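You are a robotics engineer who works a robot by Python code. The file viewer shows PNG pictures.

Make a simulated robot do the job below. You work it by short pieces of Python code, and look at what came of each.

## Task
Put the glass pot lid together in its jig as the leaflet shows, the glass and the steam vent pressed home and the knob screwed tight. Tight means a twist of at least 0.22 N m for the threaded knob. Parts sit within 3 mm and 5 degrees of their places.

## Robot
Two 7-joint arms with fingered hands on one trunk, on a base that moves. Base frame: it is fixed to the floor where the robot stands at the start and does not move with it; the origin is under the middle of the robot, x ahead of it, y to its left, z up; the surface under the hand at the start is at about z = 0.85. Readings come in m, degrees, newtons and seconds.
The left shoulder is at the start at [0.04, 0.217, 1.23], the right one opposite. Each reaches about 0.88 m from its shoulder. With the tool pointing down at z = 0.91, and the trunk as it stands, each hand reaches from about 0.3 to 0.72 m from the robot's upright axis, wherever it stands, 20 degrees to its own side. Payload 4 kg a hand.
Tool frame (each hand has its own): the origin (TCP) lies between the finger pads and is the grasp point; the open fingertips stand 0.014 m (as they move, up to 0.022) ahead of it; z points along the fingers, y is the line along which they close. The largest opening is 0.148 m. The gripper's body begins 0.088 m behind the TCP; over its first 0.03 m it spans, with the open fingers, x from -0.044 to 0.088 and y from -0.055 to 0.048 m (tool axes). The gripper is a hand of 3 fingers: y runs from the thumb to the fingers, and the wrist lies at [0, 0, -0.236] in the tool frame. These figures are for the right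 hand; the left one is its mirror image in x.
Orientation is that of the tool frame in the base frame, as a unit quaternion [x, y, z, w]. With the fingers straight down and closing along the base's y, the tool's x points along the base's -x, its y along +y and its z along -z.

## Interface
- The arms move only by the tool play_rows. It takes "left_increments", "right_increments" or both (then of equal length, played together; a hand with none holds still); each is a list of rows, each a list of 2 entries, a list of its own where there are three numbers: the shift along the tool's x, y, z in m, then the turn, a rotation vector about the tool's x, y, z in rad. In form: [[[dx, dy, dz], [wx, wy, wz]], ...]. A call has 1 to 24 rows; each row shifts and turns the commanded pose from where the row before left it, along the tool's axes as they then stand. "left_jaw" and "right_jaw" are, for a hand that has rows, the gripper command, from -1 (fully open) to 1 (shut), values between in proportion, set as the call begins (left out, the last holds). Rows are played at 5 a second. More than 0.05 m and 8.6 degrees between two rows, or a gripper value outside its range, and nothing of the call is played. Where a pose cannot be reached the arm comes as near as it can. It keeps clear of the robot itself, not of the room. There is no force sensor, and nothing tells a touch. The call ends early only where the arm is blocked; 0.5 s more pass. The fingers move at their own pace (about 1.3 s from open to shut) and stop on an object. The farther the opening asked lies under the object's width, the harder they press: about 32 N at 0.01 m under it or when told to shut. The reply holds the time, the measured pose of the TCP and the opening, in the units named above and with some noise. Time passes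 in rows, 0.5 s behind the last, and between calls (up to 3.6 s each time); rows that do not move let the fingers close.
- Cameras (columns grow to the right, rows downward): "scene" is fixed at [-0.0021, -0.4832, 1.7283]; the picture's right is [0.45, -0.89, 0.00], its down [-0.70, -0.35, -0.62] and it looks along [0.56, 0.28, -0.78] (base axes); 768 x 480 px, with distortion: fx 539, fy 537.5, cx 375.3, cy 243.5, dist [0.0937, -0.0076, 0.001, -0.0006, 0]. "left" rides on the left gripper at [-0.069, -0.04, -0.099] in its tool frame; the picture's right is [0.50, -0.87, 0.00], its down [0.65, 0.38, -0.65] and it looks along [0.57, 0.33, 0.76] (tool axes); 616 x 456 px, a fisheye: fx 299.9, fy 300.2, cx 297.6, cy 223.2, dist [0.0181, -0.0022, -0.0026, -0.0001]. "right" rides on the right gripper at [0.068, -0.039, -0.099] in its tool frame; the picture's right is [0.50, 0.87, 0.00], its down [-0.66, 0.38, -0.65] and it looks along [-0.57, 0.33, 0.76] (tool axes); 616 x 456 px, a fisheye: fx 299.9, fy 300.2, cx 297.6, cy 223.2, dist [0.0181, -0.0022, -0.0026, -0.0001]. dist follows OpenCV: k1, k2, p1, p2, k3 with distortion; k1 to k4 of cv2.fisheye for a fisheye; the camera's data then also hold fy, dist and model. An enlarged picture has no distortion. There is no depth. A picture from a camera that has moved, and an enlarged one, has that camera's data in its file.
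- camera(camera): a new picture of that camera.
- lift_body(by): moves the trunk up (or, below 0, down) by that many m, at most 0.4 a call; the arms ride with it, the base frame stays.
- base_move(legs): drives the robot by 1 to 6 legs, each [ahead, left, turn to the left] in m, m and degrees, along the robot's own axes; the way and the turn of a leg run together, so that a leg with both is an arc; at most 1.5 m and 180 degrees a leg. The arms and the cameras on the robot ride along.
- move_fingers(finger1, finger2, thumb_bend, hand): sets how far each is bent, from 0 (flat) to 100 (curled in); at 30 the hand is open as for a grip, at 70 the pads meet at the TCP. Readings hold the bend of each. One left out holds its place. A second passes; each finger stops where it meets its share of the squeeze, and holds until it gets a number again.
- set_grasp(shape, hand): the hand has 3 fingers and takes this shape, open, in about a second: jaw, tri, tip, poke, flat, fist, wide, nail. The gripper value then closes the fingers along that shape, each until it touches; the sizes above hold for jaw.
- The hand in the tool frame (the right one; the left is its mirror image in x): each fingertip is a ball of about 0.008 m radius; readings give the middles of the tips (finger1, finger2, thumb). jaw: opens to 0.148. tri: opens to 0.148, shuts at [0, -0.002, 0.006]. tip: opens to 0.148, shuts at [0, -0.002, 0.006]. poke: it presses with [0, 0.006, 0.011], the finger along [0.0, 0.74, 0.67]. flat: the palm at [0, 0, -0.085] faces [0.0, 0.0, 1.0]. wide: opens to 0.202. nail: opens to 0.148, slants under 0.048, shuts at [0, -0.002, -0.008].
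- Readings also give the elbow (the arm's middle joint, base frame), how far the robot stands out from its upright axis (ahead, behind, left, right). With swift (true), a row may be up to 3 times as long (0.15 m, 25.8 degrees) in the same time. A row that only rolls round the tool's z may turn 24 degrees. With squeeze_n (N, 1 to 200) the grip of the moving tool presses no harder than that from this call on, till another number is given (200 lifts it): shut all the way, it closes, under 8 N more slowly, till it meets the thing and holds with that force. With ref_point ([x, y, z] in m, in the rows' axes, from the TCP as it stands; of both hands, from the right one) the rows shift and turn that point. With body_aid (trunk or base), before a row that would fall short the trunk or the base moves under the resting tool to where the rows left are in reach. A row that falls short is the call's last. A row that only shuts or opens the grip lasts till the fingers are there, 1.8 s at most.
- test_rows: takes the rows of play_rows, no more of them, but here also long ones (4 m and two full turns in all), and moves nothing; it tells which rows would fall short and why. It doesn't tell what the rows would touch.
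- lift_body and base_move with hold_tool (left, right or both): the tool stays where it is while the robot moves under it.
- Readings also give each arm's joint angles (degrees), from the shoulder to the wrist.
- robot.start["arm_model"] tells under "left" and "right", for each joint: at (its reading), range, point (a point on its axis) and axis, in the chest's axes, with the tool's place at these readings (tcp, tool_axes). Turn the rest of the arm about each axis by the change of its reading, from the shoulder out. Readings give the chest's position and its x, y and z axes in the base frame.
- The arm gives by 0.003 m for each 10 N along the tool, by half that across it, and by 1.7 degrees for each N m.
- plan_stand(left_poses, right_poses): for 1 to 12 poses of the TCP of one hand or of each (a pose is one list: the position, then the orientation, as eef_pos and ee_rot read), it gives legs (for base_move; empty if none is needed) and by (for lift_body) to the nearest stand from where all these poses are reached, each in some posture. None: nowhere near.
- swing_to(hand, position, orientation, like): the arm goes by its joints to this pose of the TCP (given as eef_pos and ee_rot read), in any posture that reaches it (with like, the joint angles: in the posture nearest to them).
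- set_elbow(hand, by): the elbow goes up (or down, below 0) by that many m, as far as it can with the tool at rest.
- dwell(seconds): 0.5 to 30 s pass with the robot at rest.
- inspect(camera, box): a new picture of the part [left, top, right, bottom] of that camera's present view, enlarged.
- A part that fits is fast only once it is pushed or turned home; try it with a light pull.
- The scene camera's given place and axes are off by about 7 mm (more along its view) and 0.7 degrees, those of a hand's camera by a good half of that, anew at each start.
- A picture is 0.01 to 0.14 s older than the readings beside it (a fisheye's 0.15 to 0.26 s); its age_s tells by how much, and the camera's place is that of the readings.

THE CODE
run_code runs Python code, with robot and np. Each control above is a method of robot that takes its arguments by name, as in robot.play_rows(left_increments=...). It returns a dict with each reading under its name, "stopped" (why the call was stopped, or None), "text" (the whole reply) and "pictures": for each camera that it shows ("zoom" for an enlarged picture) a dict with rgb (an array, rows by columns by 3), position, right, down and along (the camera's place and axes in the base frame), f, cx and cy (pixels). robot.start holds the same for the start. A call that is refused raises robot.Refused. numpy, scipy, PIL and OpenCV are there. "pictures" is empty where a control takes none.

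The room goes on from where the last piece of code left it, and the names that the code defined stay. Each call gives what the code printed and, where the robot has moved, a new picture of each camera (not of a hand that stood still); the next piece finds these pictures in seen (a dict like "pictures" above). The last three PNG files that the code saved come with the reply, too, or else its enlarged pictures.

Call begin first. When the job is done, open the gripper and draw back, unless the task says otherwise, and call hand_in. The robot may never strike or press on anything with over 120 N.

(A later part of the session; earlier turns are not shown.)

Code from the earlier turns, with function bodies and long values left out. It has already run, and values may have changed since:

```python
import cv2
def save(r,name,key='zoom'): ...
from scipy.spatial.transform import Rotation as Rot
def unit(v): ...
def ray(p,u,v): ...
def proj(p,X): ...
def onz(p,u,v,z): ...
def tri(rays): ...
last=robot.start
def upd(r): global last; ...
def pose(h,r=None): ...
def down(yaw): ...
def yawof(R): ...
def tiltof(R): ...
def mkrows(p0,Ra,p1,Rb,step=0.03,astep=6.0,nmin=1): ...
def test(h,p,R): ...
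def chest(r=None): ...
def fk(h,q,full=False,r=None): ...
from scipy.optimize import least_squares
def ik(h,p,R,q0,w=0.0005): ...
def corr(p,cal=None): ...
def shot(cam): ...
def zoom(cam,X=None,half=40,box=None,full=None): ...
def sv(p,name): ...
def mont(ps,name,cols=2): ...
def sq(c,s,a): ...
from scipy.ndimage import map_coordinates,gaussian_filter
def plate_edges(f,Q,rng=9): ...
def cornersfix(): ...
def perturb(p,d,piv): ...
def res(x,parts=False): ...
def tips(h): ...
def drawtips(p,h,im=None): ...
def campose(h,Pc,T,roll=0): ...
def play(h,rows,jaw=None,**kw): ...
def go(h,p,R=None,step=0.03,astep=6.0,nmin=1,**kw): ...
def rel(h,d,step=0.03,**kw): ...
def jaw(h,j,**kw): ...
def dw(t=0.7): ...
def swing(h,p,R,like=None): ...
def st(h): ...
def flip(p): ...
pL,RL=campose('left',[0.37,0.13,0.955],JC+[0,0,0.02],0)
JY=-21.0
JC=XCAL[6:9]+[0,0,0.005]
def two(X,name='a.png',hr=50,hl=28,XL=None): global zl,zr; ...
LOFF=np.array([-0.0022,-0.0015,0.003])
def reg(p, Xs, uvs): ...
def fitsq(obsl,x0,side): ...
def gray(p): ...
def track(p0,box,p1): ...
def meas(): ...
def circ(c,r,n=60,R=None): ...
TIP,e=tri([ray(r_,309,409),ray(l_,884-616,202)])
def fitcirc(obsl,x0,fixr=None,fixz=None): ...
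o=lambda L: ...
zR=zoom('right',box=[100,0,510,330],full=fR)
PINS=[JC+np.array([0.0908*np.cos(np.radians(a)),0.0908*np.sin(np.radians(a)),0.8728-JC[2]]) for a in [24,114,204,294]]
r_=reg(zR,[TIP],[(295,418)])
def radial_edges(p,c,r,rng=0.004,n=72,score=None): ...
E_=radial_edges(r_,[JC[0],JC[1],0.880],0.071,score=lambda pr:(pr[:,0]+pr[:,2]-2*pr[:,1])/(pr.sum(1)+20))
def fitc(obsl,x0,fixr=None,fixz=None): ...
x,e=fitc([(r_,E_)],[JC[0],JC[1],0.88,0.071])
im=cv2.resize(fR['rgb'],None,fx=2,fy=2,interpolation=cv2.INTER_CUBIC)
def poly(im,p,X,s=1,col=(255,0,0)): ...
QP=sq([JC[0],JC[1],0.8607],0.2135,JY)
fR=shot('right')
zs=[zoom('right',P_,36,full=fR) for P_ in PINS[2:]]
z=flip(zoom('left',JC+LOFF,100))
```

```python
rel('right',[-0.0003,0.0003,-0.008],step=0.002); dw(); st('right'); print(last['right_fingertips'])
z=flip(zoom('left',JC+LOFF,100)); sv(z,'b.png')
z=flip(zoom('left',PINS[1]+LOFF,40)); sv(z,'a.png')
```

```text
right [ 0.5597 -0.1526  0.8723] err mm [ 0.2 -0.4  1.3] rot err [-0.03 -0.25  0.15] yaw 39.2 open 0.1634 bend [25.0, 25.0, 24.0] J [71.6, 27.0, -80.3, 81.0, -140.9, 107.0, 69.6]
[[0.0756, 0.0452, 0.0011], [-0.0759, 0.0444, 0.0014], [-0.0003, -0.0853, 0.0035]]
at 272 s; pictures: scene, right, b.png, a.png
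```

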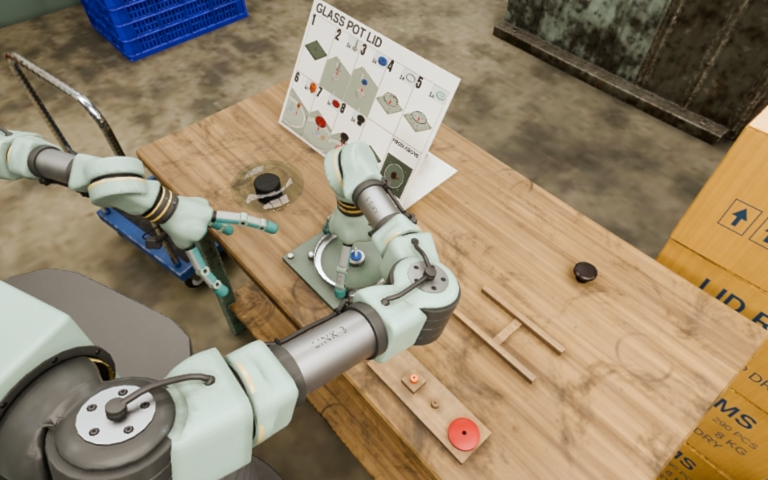

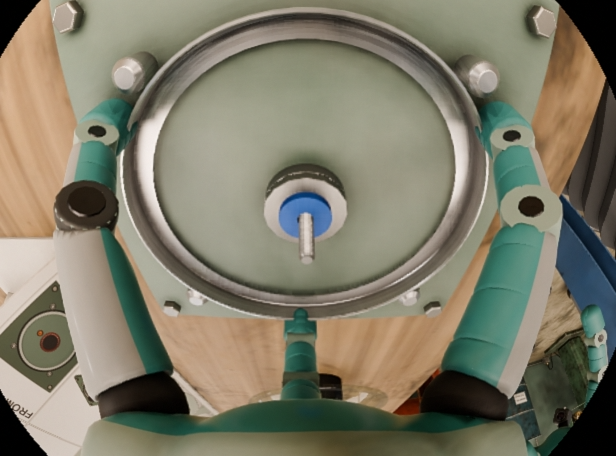

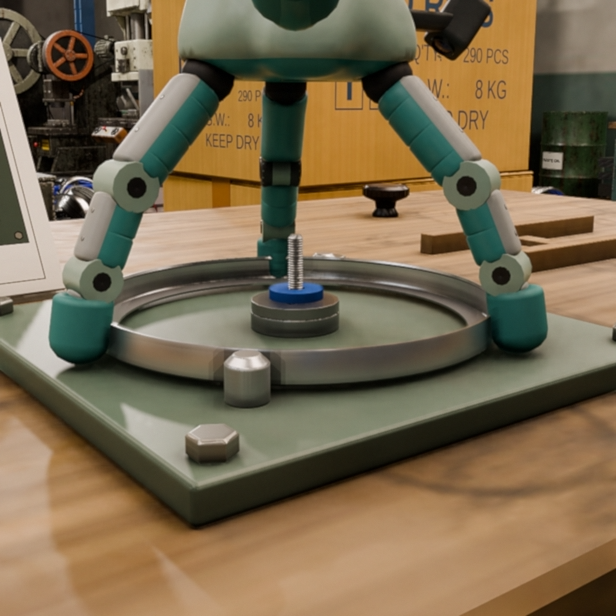

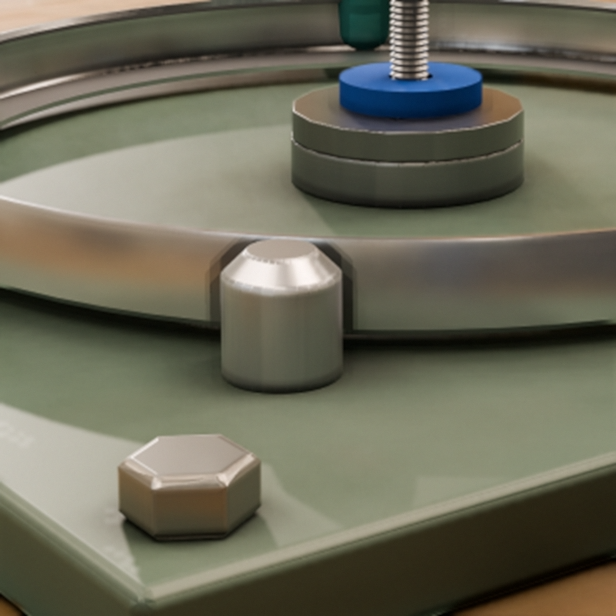

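```python
rel('right',[0,0,-0.002],step=0.001); dw(0.5); st('right'); jaw('right',-0.82); rel('right',[0,0,0.06],step=0.012); dw(); st('right')
z=flip(zoom('left',PINS[1]+LOFF,40)); sv(z,'a.png')
fR=shot('right')
go('right',[JC[0]+0.0,JC[1],0.975],39); dw(); fR=shot('right'); RJ=fR
im=cv2.resize(fR['rgb'],None,fx=2,fy=2,interpolation=cv2.INTER_CUBIC); poly(im,fR,circ(JC+[0,0,-0.012],0.071),2); poly(im,fR,circ(JC,0.018),2); sv(im[:600],'b.png')
```

```text
right [ 0.5596 -0.1527  0.8713] err mm [ 0.1 -0.5  2.3] rot err [-0.43 -0.52  0.15] yaw 39.2 open 0.1637 bend [25.0, 25.0, 24.0] J [71.5, 26.9, -80.4, 81.0, -141.1, 106.9, 69.8]
right [ 0.5608 -0.1528  0.9291] err mm [ 1.3 -0.6  0.1] rot err [ 0.15 -0.07  0.15] yaw 39.2 open 0.1844 bend [15.0, 15.0, 10.0] J [76.6, 28.0, -78.9, 83.8, -139.9, 113.9, 67.5]
at 279 s; pictures: scene, right, a.png, b.png
```

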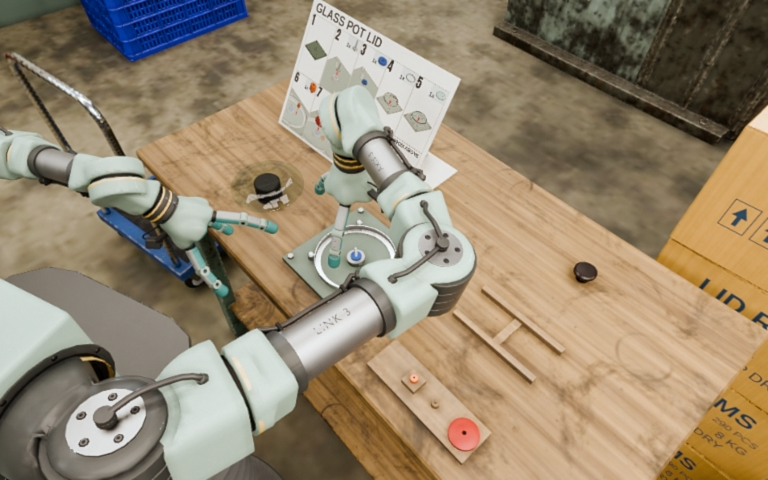

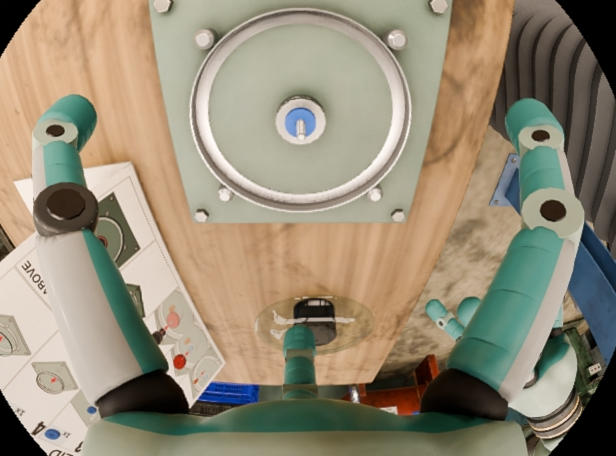

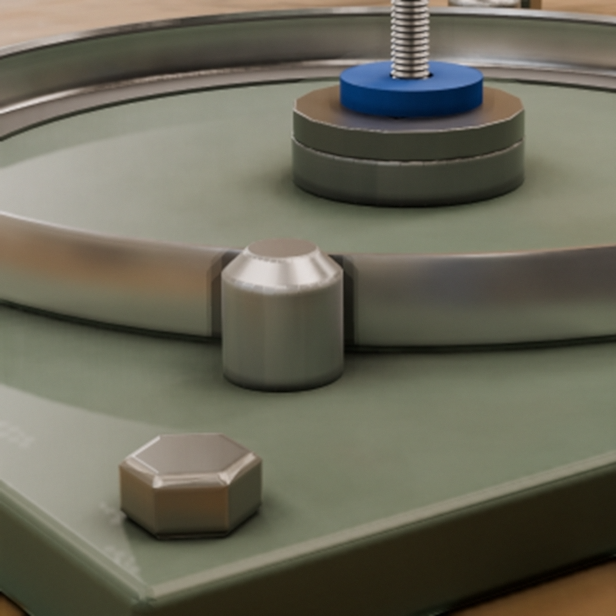

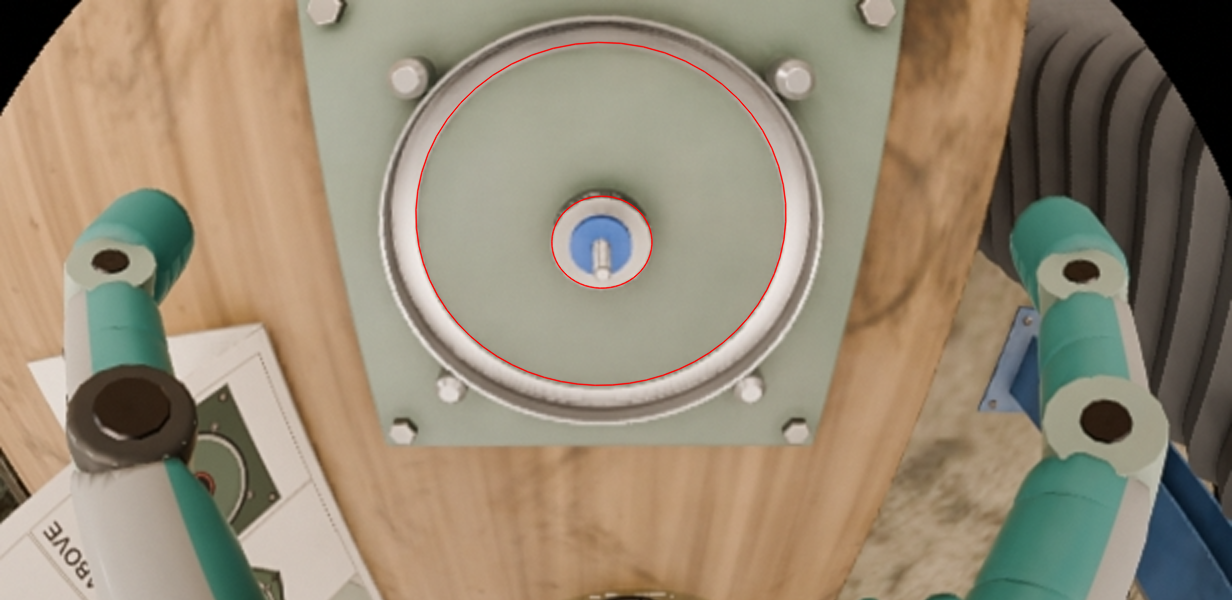

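```python
def PQ(p,R):
    if np.isscalar(R): R=down(R)
    return [float(x) for x in p]+R.as_quat().tolist()
print(test('right',[0.623,0.09,0.975],39))
print(robot.plan_stand(right_poses=[PQ([0.623,0.09,0.99],39),PQ([0.623,0.09,0.89],39),PQ([JC[0],JC[1],0.87],39)])['text'])
print(robot.plan_stand(right_poses=[PQ([0.717,-0.55,0.98],39),PQ([0.717,-0.55,0.87],39),PQ([JC[0],JC[1],0.9],39)])['text'])
print(robot.plan_stand(left_poses=[PQ([0.623,0.09,0.99],-39),PQ([0.623,0.09,0.89],-39),PQ([JC[0],JC[1],0.87],-39)])['text'])
def ikbase(h,p,R,q0,bx,by,bh,dz=0):
    if np.isscalar(R): R=down(R)
    B=Rot.from_euler('z',bh,degrees=True)
    cur=last['robot x, y, heading']; C=Rot.from_euler('z',cur[2],degrees=True)
    p2=C.apply(B.inv().apply(np.array(p)-[bx,by,dz]))+[cur[0],cur[1],0]
    return ik(h,p2,C*B.inv()*R,q0)
for b in [(0,0,0),(0.04,0.10,0),(0,0,15),(0.03,0.08,10),(0.05,0.14,0)]:
    print(b)
    for p in [[0.623,0.09,0.99],[0.623,0.09,0.89],[JC[0],JC[1],0.87]]:
        print('  R',ikbase('right',p,39,last['right_joint angles'],*b))
    print('  L',ikbase('left',pL,RL,last['left_joint angles'],*b))
r=robot.inspect(camera='scene',box=[225,155,310,215]); sg=r['pictures']['zoom']; save(r,'a.png')
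```

```text
right hand would fall short: row 3 (row 3: joint 2 at its end (1 is at the shoulder); short by 0.018 m and 0.0 degrees; no clear posture reaches the last pose from here; it does with the base 0.1 m ahead and 0.0 to the left; it does with the tool turned by [9.0, -12.0, 0.0] degrees about the base axes; with body_aid the robot looks for a place from which the rows are in reach)
right fingertips at the last pose, as now bent (base frame): [[0.524, 0.073, 0.979], [0.658, 0.181, 0.979], [0.685, 0.011, 0.979]]
legs: [[0.15, 0.075, 0.0]]
by: 0.0
legs: [[0.075, -0.225, 0.0], [0.0, 0.0, 30.0]]
by: -0.1
legs: [[0.075, -0.15, 0.0]]
by: 0.0
(0, 0, 0)
  R (array([  89.8,  -22.5,  -92.1,   10.9, -122. ,  106.4,   50.8]), np.float64(0.0046), np.float64(0.027))
  R (array([  80.6,  -22.2, -100.1,   10.9, -113.1,   92.5,   57.1]), np.float64(0.0083), np.float64(0.0476))
  R (array([  70.5,   26.7,  -79.1,   79.1, -141.5,  107.1,   67.9]), np.float64(0.0), np.float64(0.0))
  L (array([  62.7,   38.2,  -81.3,  127.6, -153.6,   74.3,  133.3]), np.float64(0.0), np.float64(0.0))
(0.04, 0.1, 0)
  R (array([  84.7,    6.6,  -80.1,   63.7, -138.7,  118. ,   67.5]), np.float64(0.0), np.float64(0.0))
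  R (array([  74.6,    5.3,  -80.2,   59.8, -142.1,  108.4,   69.6]), np.float64(0.0), np.float64(0.0))
  R (array([  68. ,   42.5,  -78.1,   91.4, -139.4,  105.3,   65.4]), np.float64(0.0), np.float64(0.0))
  L (array([  79.9,   19.3, -104.7,  127.4, -164. ,   72.9,  165.2]), np.float64(0.0), np.float64(0.0001))
(0, 0, 15)
  R (array([  85.1,    9.7,  -78.8,   54.1, -139.4,  117.2,   70.2]), np.float64(0.0), np.float64(0.0))
  R (array([  75.3,    7.8,  -77.7,   49.3, -141.5,  106.7,   72.4]), np.float64(0.0), np.float64(0.0))
  R (array([  64.9,   48.4,  -74.7,   94.9, -140.1,  105.9,   77.2]), np.float64(0.0), np.float64(0.0))
  L (array([  66. ,   21.7,  -83.8,  115.3, -145.2,   71.2,  122.8]), np.float64(0.0), np.float64(0.0))
(0.03, 0.08, 10)
  R (array([  83.6,   17.9,  -78.6,   71.7, -139.4,  119.6,   73.1]), np.float64(0.0), np.float64(0.0))
  R (array([  73.3,   16.6,  -78.1,   68.1, -142.8,  109.8,   75.4]), np.float64(0.0), np.float64(0.0))
  R (array([  64.5,   53.7,  -75.6,   98.4, -138. ,  103.4,   72.1]), np.float64(0.0), np.float64(0.0))
  L (array([  64.8,   14.9,  -86.4,  120. , -159.2,   80.8,  135.6]), np.float64(0.0), np.float64(0.0))
(0.05, 0.14, 0)
  R (array([  84.1,   13.6,  -79.8,   72.2, -138.5,  118.9,   68.5]), np.float64(0.0), np.float64(0.0))
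  R (array([  73.8,   12.4,  -80. ,   68.6, -142.3,  109.5,   70.6]), np.float64(0.0), np.float64(0.0))
  R (array([  67.3,   47.8,  -77.8,   92.7, -137.7,  103.6,   62.4]), np.float64(0.0), np.float64(0.0))
  L (array([  83.1,   11.2, -107.8,  124.1, -164. ,   72.9,  172. ]), np.float64(0.0004), np.float64(0.0054))
at 279 s; pictures: scene, a.png
```

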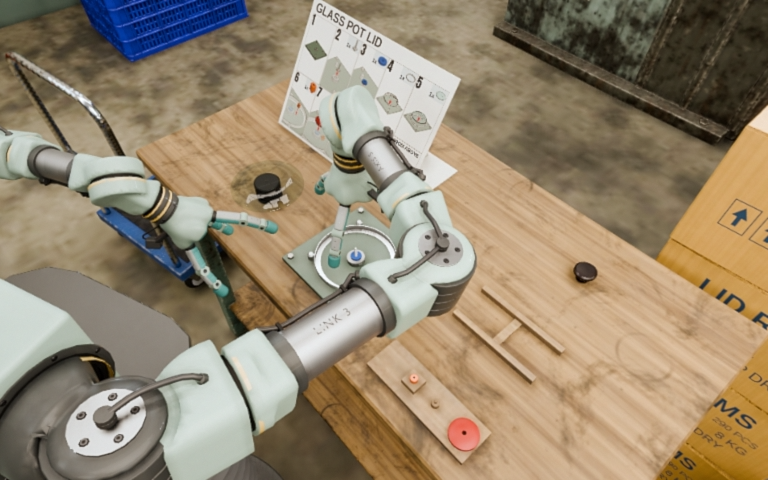

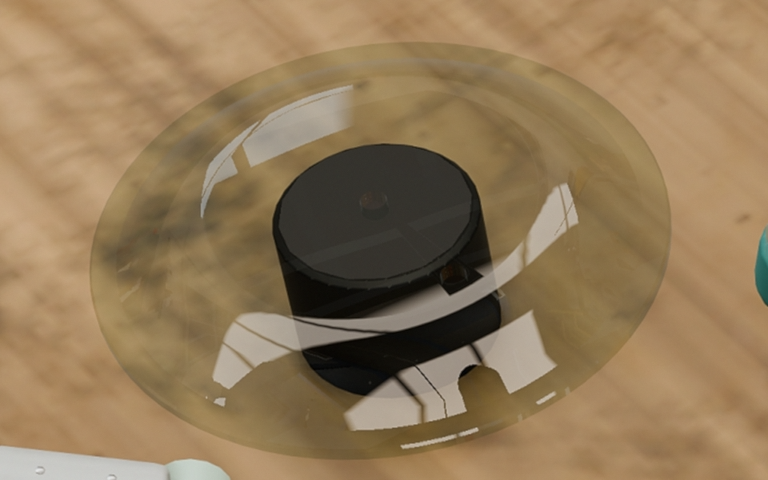

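```python
print(onz(sg,374,204,0.905),onz(sg,455,275,0.903))
print(test('left',[0.36,0.20,0.99],RL))
go('left',[0.36,0.20,0.99],RL); st('left')
go('right',[JC[0],JC[1],1.0],39)
b0=last['robot x, y, heading']
r=upd(robot.base_move(legs=[[0.025,0.08,0],[0,0,10]])); print(r['stopped'],r['robot x, y, heading'])
CMD={h:pose(h) for h in ['left','right']}
st('left');st('right')
```

```text
[0.6344 0.1009 0.905 ] [0.6234 0.068  0.903 ]
left hand would fall short: row 2 (row 2: joint 4 at its end (1 is at the shoulder); short by 0.026 m and 0.0 degrees; the last pose is in reach with the trunk moved by 0.05 m; with body_aid the robot looks for a place from which the rows are in reach)
left fingertips at the last pose, as now bent (base frame): [[0.285, 0.182, 0.96], [0.398, 0.142, 1.037], [0.403, 0.261, 0.96]]
left [0.3687 0.1862 0.9835] err mm [  8.7 -13.8  -6.5] rot err [-0.12  0.06 -0.25] yaw 147.7 open 0.1477 bend [30.0, 30.0, 30.0] J [61.7, 73.4, -73.3, 144.5, -130.4, 61.7, 120.1]
None [0.0266, 0.0817, 9.8]
left [0.3569 0.3259 0.9841] err mm [0. 0. 0.] rot err [0. 0. 0.] yaw 157.5 open 0.1477 bend [30.0, 30.0, 30.0] J [61.7, 73.4, -73.3, 144.5, -130.4, 61.8, 120.2]
right [0.6005 0.0274 0.9997] err mm [0. 0. 0.] rot err [0. 0. 0.] yaw 48.9 open 0.1844 bend [15.0, 15.0, 10.0] J [84.6, 28.3, -79.3, 85.2, -136.6, 120.3, 65.9]
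at 285 s; pictures: scene, right, left
```

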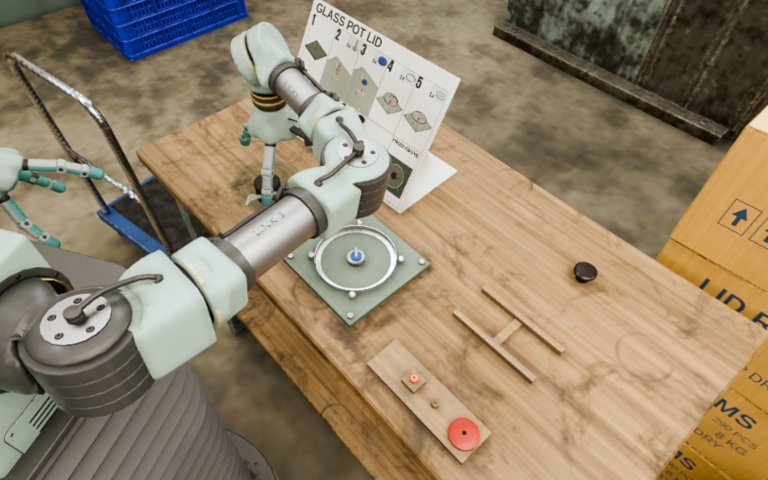

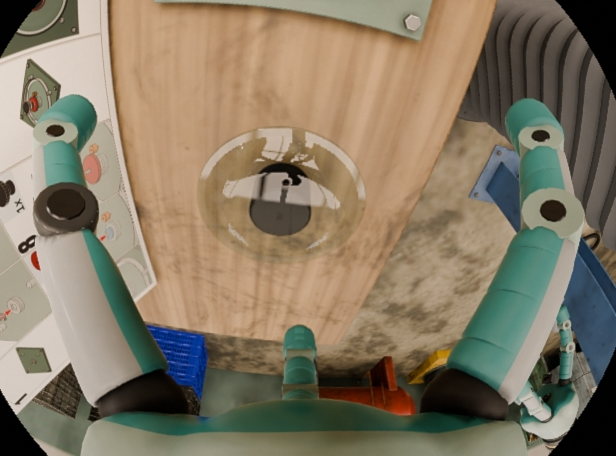

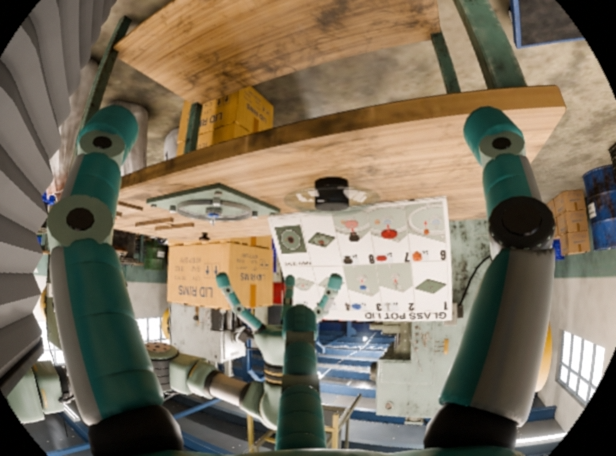

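```python
GC=np.array([0.628,0.097,0.90])
swing('right',[0.628,0.097,0.975],39,like=last['right_joint angles']); dw(); st('right')
f=shot('right'); H1=[f,zoom('right',GC-[0,0,0.01],125,full=f),zoom('right',GC+[-0.005,-0.015,0.003],50,full=f)]; mont(H1[1:],'a.png')
HL=flip(zoom('left',GC+LOFF,55)); sv(HL,'c.png')
go('right',[0.628,0.097,0.975],129); go('right',[0.628,0.097,0.975],189); dw(); st('right')
f=shot('right'); H2=[f,zoom('right',GC-[0,0,0.01],125,full=f),zoom('right',GC+[-0.005,-0.015,0.003],50,full=f)]; mont(H2[1:],'b.png')
```

```text
right [0.6282 0.0981 0.9753] err mm [0.2 1.1 0.3] rot err [-0.29  0.14  0.15] yaw 39.2 open 0.1844 bend [15.0, 15.0, 10.0] J [89.5, 15.7, -93.1, 68.0, -122.6, 105.2, 79.7]
right [0.6275 0.0979 0.9751] err mm [-0.5  0.9  0.1] rot err [-0.24  0.1   0.06] yaw -170.9 open 0.1844 bend [15.0, 15.0, 10.0] J [96.5, 14.6, -107.2, 68.3, -106.3, 93.3, -65.8]
at 294 s; pictures: scene, right, a.png, c.png, b.png
```

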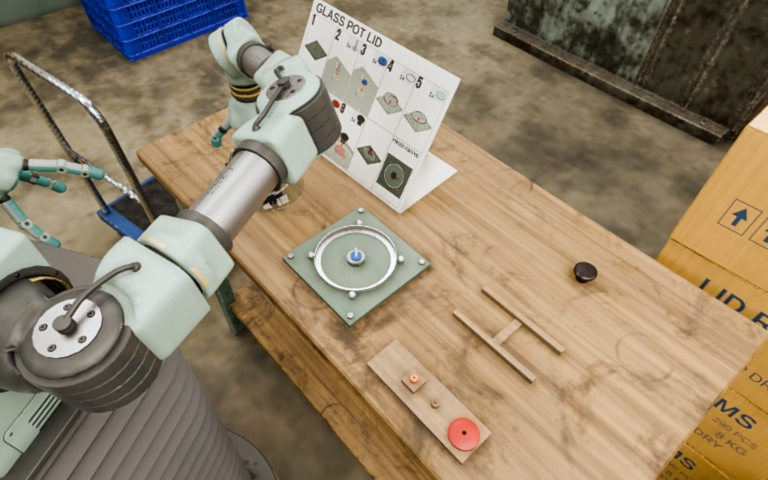

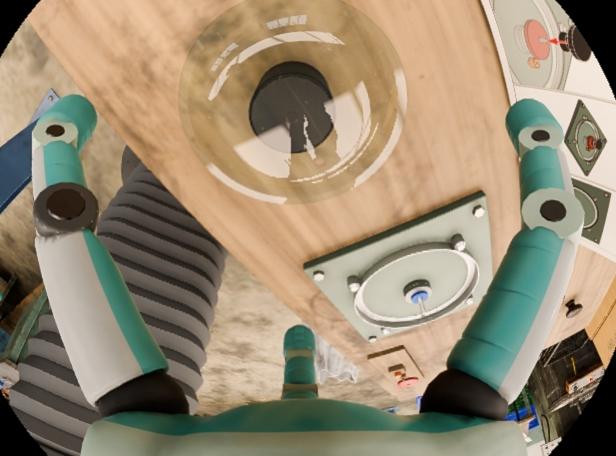

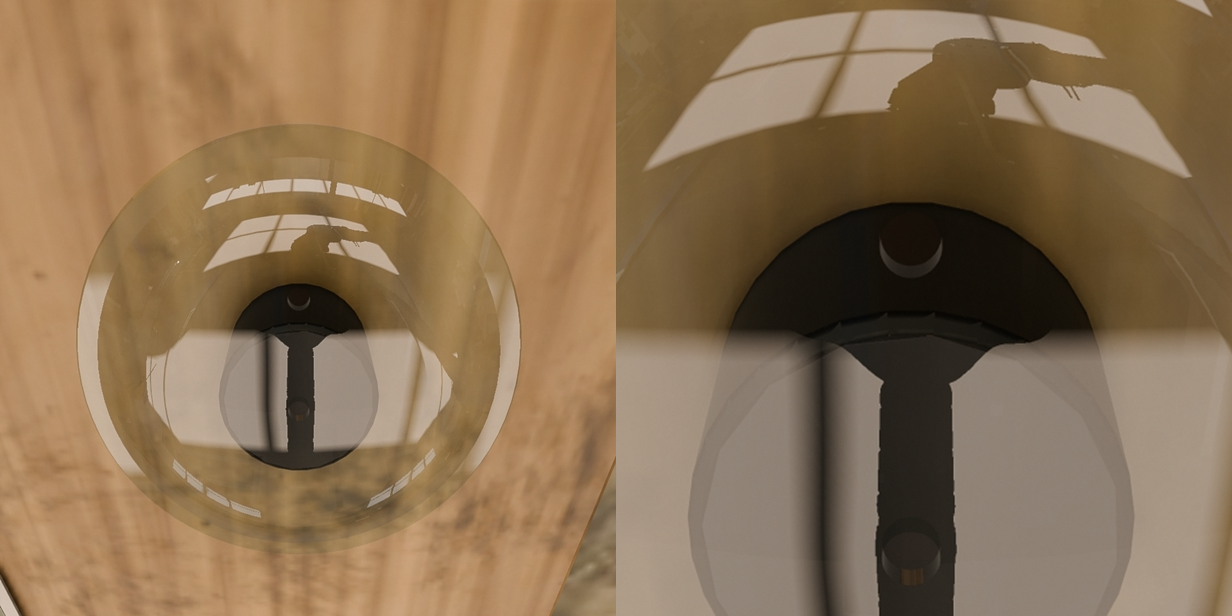

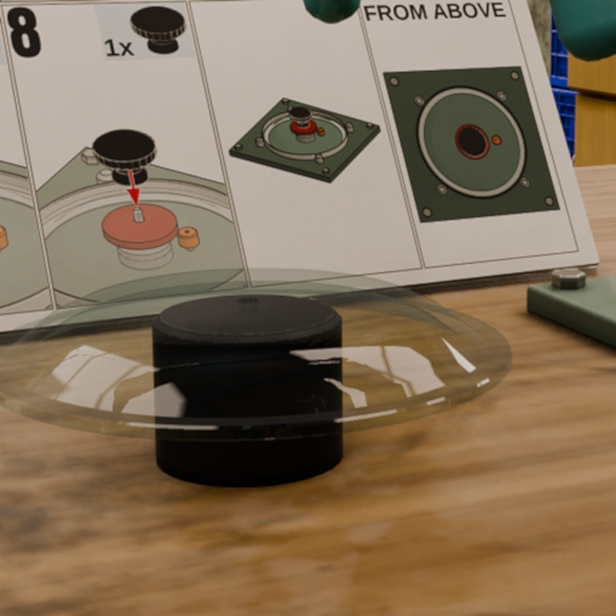

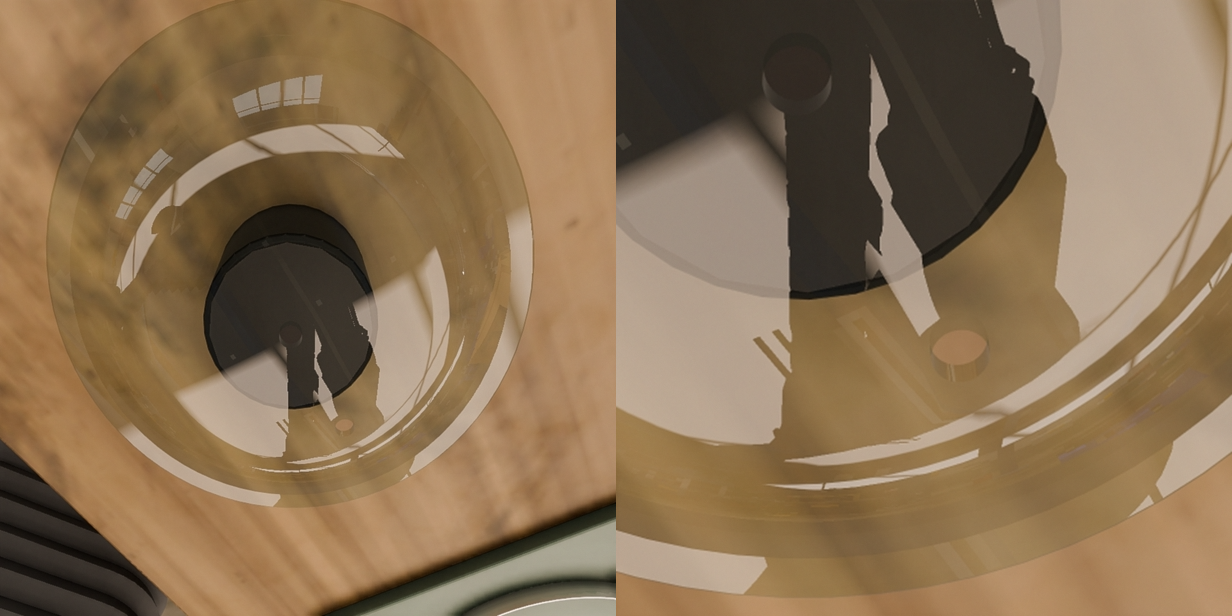

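```python
def enh(p,g=0.6,lo=0,hi=160):
    im=np.clip((p['rgb'].astype(float)-lo)/(hi-lo),0,1)**g; return (im*255).astype(np.uint8)
GH,e=tri([ray(H1[2],912-616,558),ray(H2[2],797-616,82)]); print('centre hole top',GH,e)
GV,e=tri([ray(H1[2],911-616,247),ray(H2[2],961-616,359)]); print('vent hole top',GV,e,np.hypot(*(GV-GH)[:2]),np.degrees(np.arctan2(*(GV-GH)[1::-1])))
print('hole dia',np.linalg.norm(onz(H2[2],762-616,82,GH[2])-onz(H2[2],832-616,82,GH[2])),np.linalg.norm(onz(H1[2],879-616,247,GV[2])-onz(H1[2],943-616,247,GV[2])))
x,e=fitcirc([(H1[1],[(77,335),(521,330),(300,124),(300,552),(140,480),(462,478)]),(H2[1],[(47,250),(534,245),(290,507),(121,431),(409,478)])],[0.63,0.1,0.885,0.08]); print(x,e)
print(proj(H2[0],TIP),proj(H2[0],JC))
mont([enh(H1[2]),enh(H2[2])],'a.png')
```

```text
centre hole top [0.6349 0.1087 0.8995] [0.0001, 0.0001]
vent hole top [0.6216 0.0737 0.9002] [0.0, 0.0] 0.03747432416209752 -110.78368570282777
hole dia 0.007340330191798761 0.006966137898330825
[0.6344 0.1079 0.8839 0.0788] [ 0.14  0.3  -0.46  1.22 -1.87 -0.74  0.69  0.78 -0.29 -0.59  0.82]
[424.4933 311.0356] [418.8452 293.2808]
at 294 s; pictures: a.png
```

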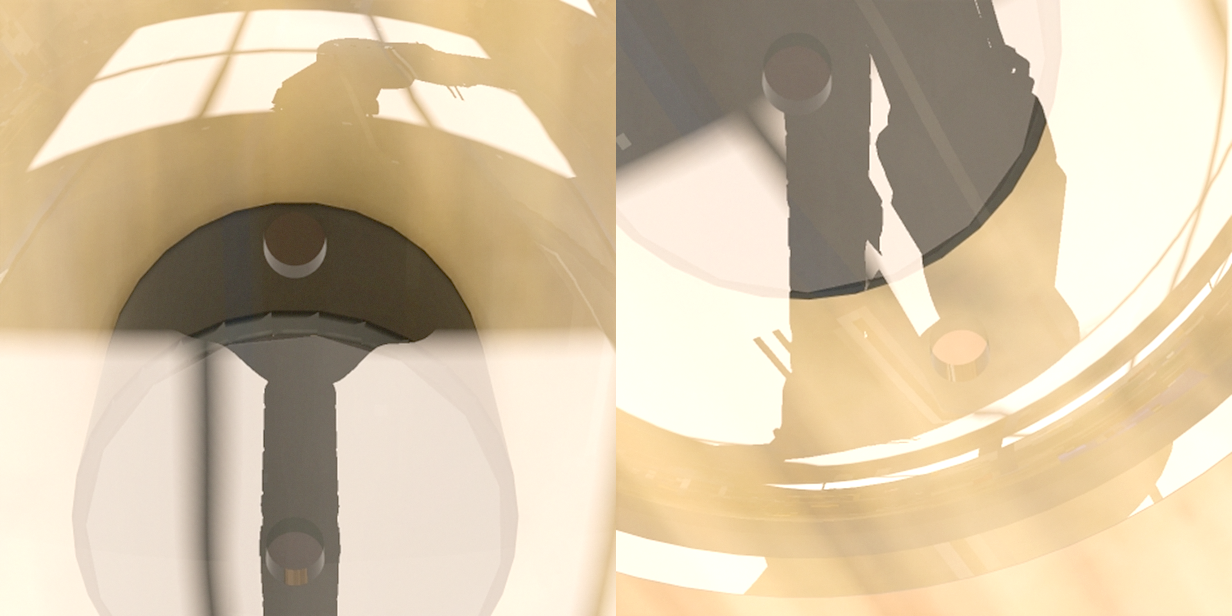

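```python
go('right',[0.6347,0.1085,0.975],110); go('right',[0.6347,0.1085,0.95],39); jaw('right',-0.78)
go('right',[0.6347,0.1085,0.90],39,step=0.012); go('right',[0.6347,0.1085,0.885],39,step=0.005); dw(); st('right'); print(last['right_fingertips'])
T=tips('right'); fl=shot('left')
mont([flip(zoom('left',T[0]+LOFF,30,full=fl)),flip(zoom('left',T[1]+LOFF,30,full=fl))],'a.png')
sv(flip(zoom('left',GH+LOFF,85,full=fl)),'b.png')
fR=shot('right'); im=cv2.resize(fR['rgb'],None,fx=2,fy=2,interpolation=cv2.INTER_CUBIC); poly(im,fR,circ([GH[0],GH[1],0.884],0.0795),2); poly(im,fR,circ(GH,0.0036),2); sv(im,'c.png')
```

```text
right [0.6342 0.1082 0.8838] err mm [-0.5 -0.3 -1.2] rot err [-0.33  0.25 -0.21] yaw 38.8 open 0.1809 bend [17.0, 16.0, 12.0] J [81.0, 11.8, -94.0, 59.8, -124.2, 96.7, 80.3]
[[0.0843, 0.0497, -0.0053], [-0.085, 0.0492, -0.0041], [-0.0004, -0.0986, -0.0055]]
at 305 s; pictures: scene, right, a.png, b.png, c.png
```

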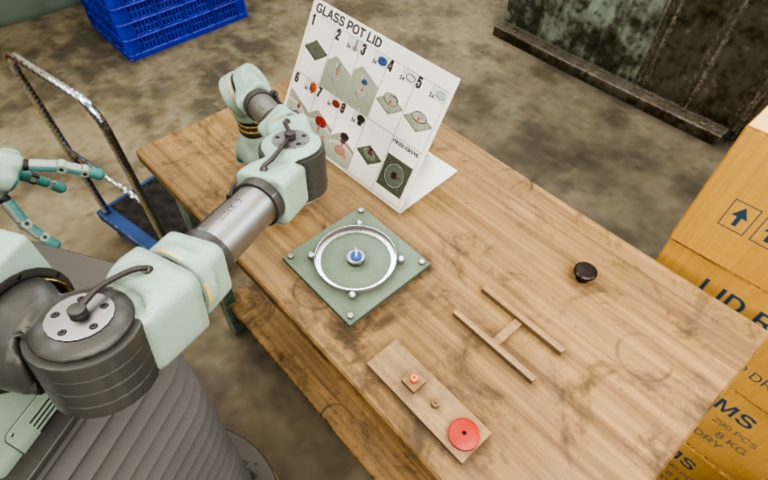

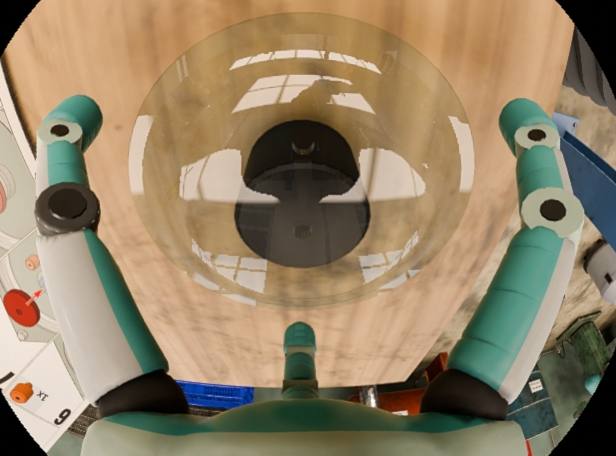

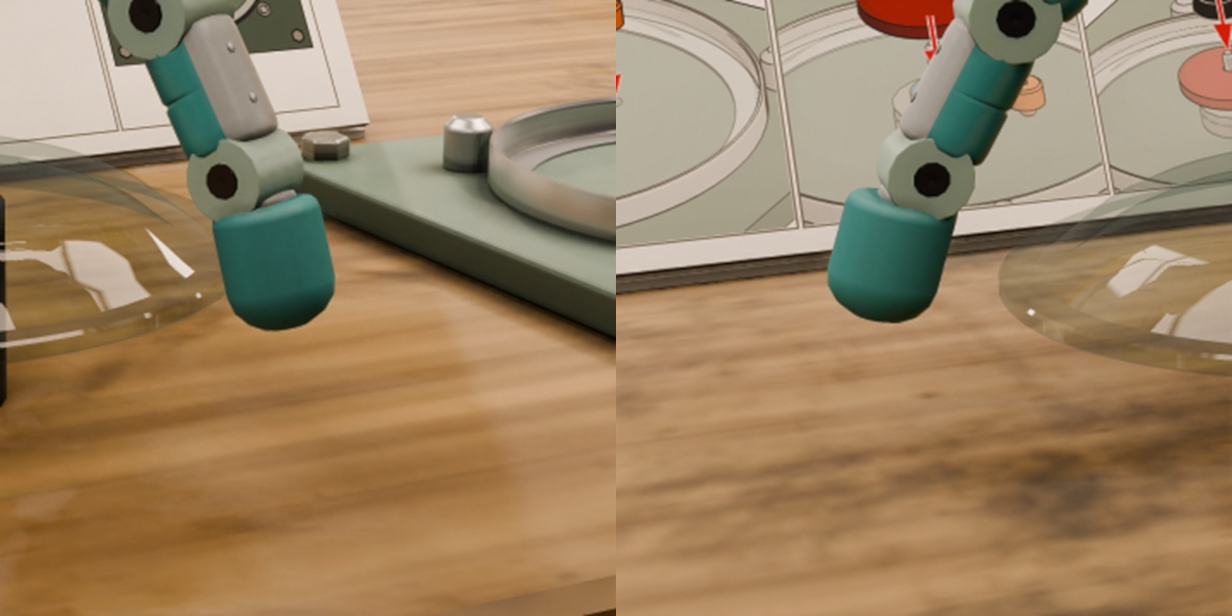

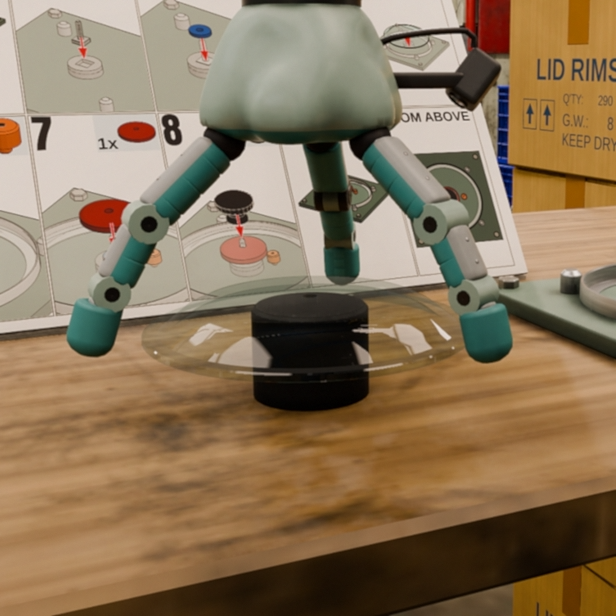

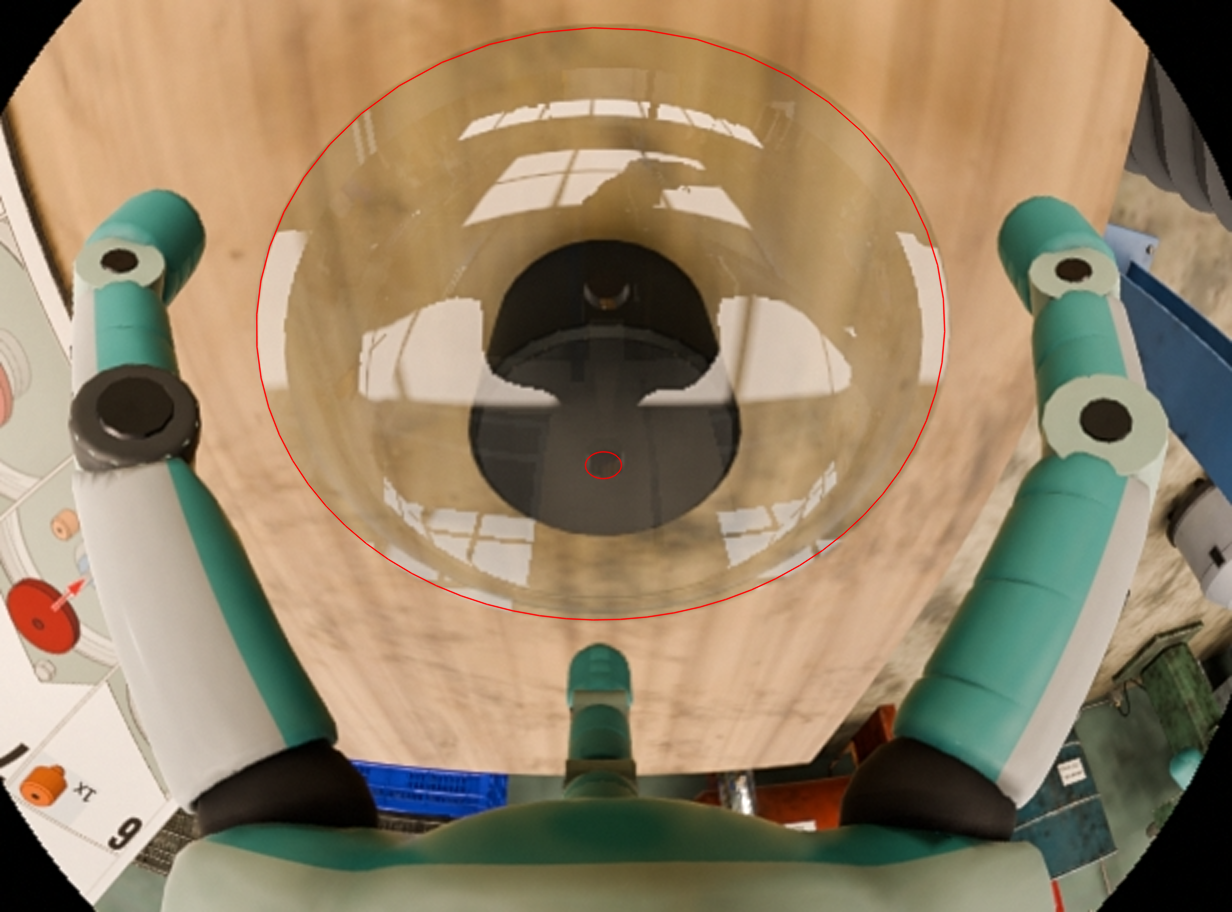

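```python
jaw('right',-0.63); st('right'); print(last['right_fingertips'])
T=tips('right'); fl=shot('left')
za=flip(zoom('left',T[0]+LOFF,26,full=fl)); zb=flip(zoom('left',T[1]+LOFF,26,full=fl))
mont([za,zb],'a.png'); print(zb['f'],np.linalg.norm(T[1]-zb['position']))
for z in [za,zb]:
    print(proj(z,T[:2]))
    for k,az in enumerate([189,69]):
        print([proj(z,[GH[0]+0.0795*np.cos(np.radians(az)),GH[1]+0.0795*np.sin(np.radians(az)),zz]) for zz in [0.884,0.880]])
ims=[]
for z in [za,zb]:
    im=drawtips(z,'right')
    for zz in [0.884,0.880]: poly(im,z,circ([GH[0],GH[1],zz],0.0795,200),1,(0,0,255))
    ims.append(im)
mont(ims,'b.png')
```

```text
right [0.6342 0.1081 0.8839] err mm [-0.5 -0.4 -1.1] rot err [-0.29  0.14 -0.21] yaw 38.8 open 0.1622 bend [23.0, 23.0, 16.0] J [81.0, 11.8, -94.0, 59.8, -124.2, 96.7, 80.3]
[[0.0782, 0.0452, 0.0015], [-0.0777, 0.0455, 0.0003], [-0.0006, -0.0907, 0.0012]]
2297.9 0.4720724032778797
[[ 286.8727  316.204 ]
 [-509.1527  295.1209]]
[array([235.2702, 299.8602]), array([235.1269, 319.729 ])]
[array([-459.7017,  283.8639]), array([-458.7388,  303.3267])]
[[1098.4727  339.304 ]
 [ 302.4473  318.2209]]
[array([1046.8702,  322.9602]), array([1046.7269,  342.829 ])]
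[array([351.8983, 306.9639]), array([352.8612, 326.4267])]
at 307 s; pictures: scene, right, a.png, b.png
```

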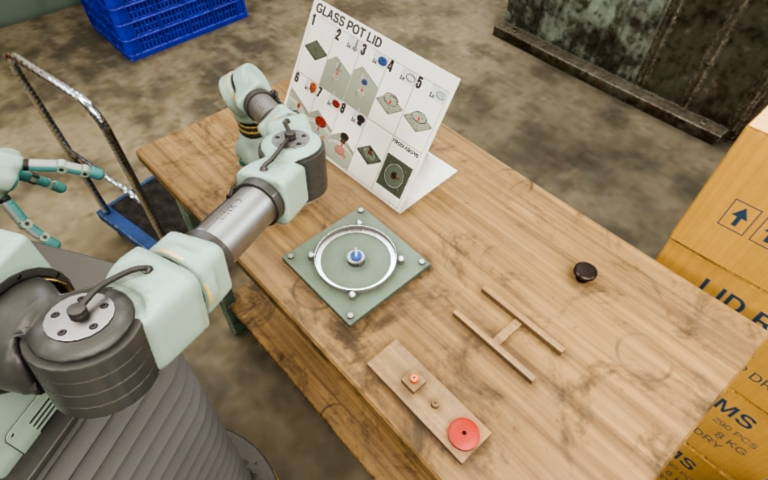

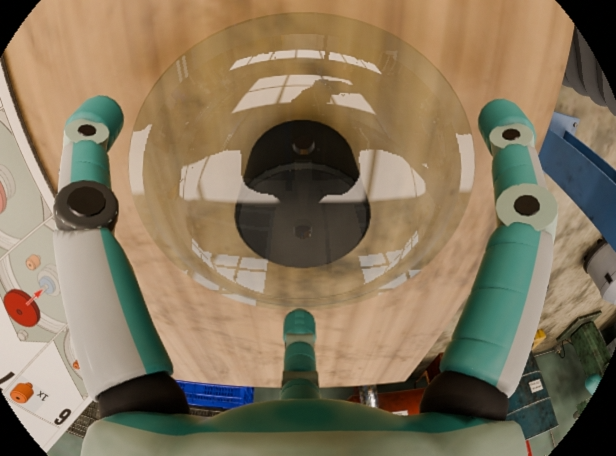

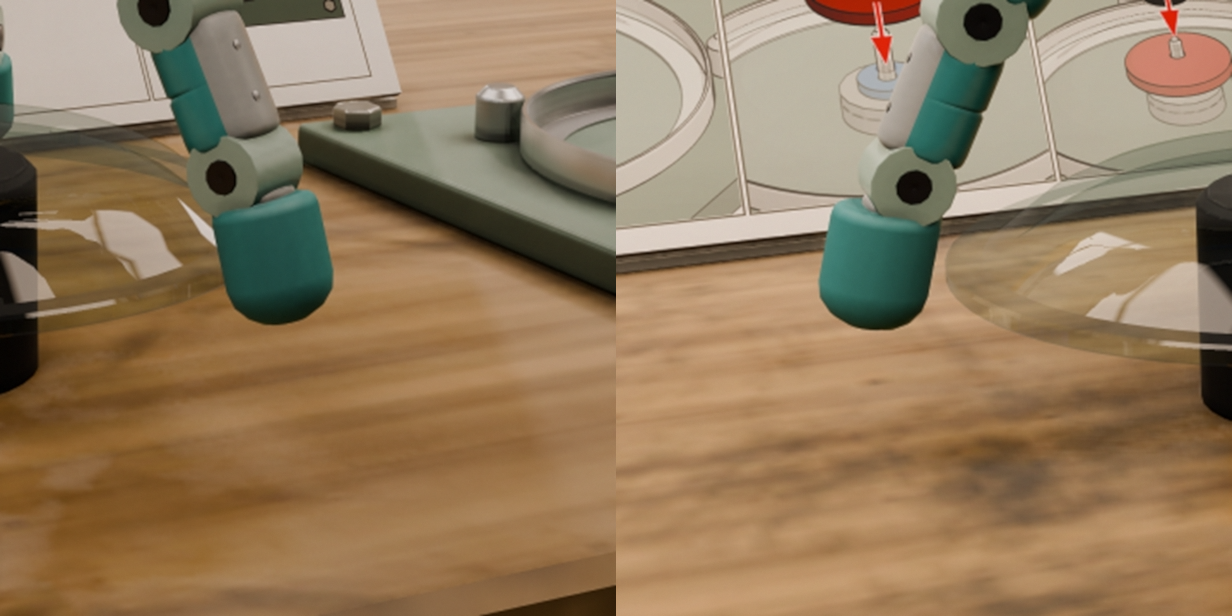

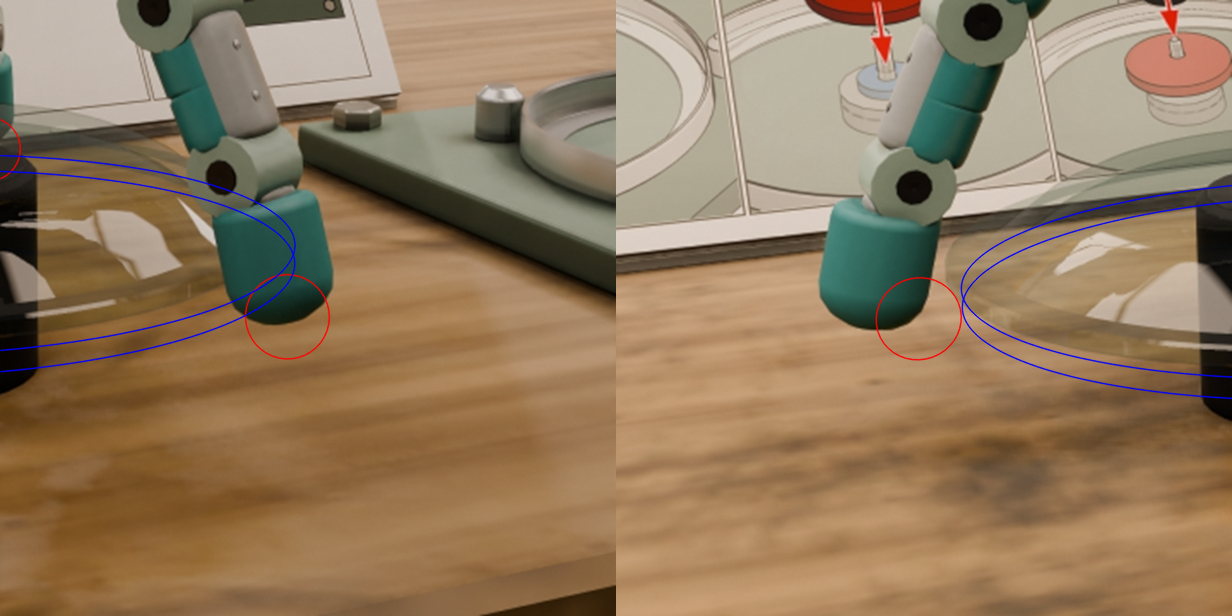

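```python
rel('right',[0,0,-0.0007]); jaw('right',-0.4,squeeze_n=15); dw(1); st('right'); print(last['right_fingertips'])
z1=flip(zoom('left',GH+LOFF,75))
rel('right',[0,0,0.01],step=0.003); dw(); st('right'); print(last['right_fingertips'])
z2=flip(zoom('left',GH+LOFF,75)); mont([z1,z2],'a.png')
```

```text
right [0.6342 0.1087 0.8847] err mm [-0.5  0.2  0.4] rot err [-0.29  0.14 -0.21] yaw 38.8 open 0.1494 bend [29.0, 29.0, 31.0] J [81.0, 11.8, -94.0, 59.8, -124.2, 96.8, 80.3]
[[0.0732, 0.0413, 0.005], [-0.0727, 0.042, 0.0051], [-0.0002, -0.0845, 0.0034]]
right [0.6346 0.1079 0.8935] err mm [-0.1 -0.6 -0.8] rot err [-0.29  0.14 -0.21] yaw 38.8 open 0.1473 bend [29.0, 29.0, 31.0] J [81.9, 11.9, -94.0, 60.4, -123.9, 97.5, 80.2]
[[0.0732, 0.0413, 0.005], [-0.0723, 0.0411, 0.0053], [-0.0002, -0.0845, 0.0034]]
at 312 s; pictures: scene, right, a.png
```

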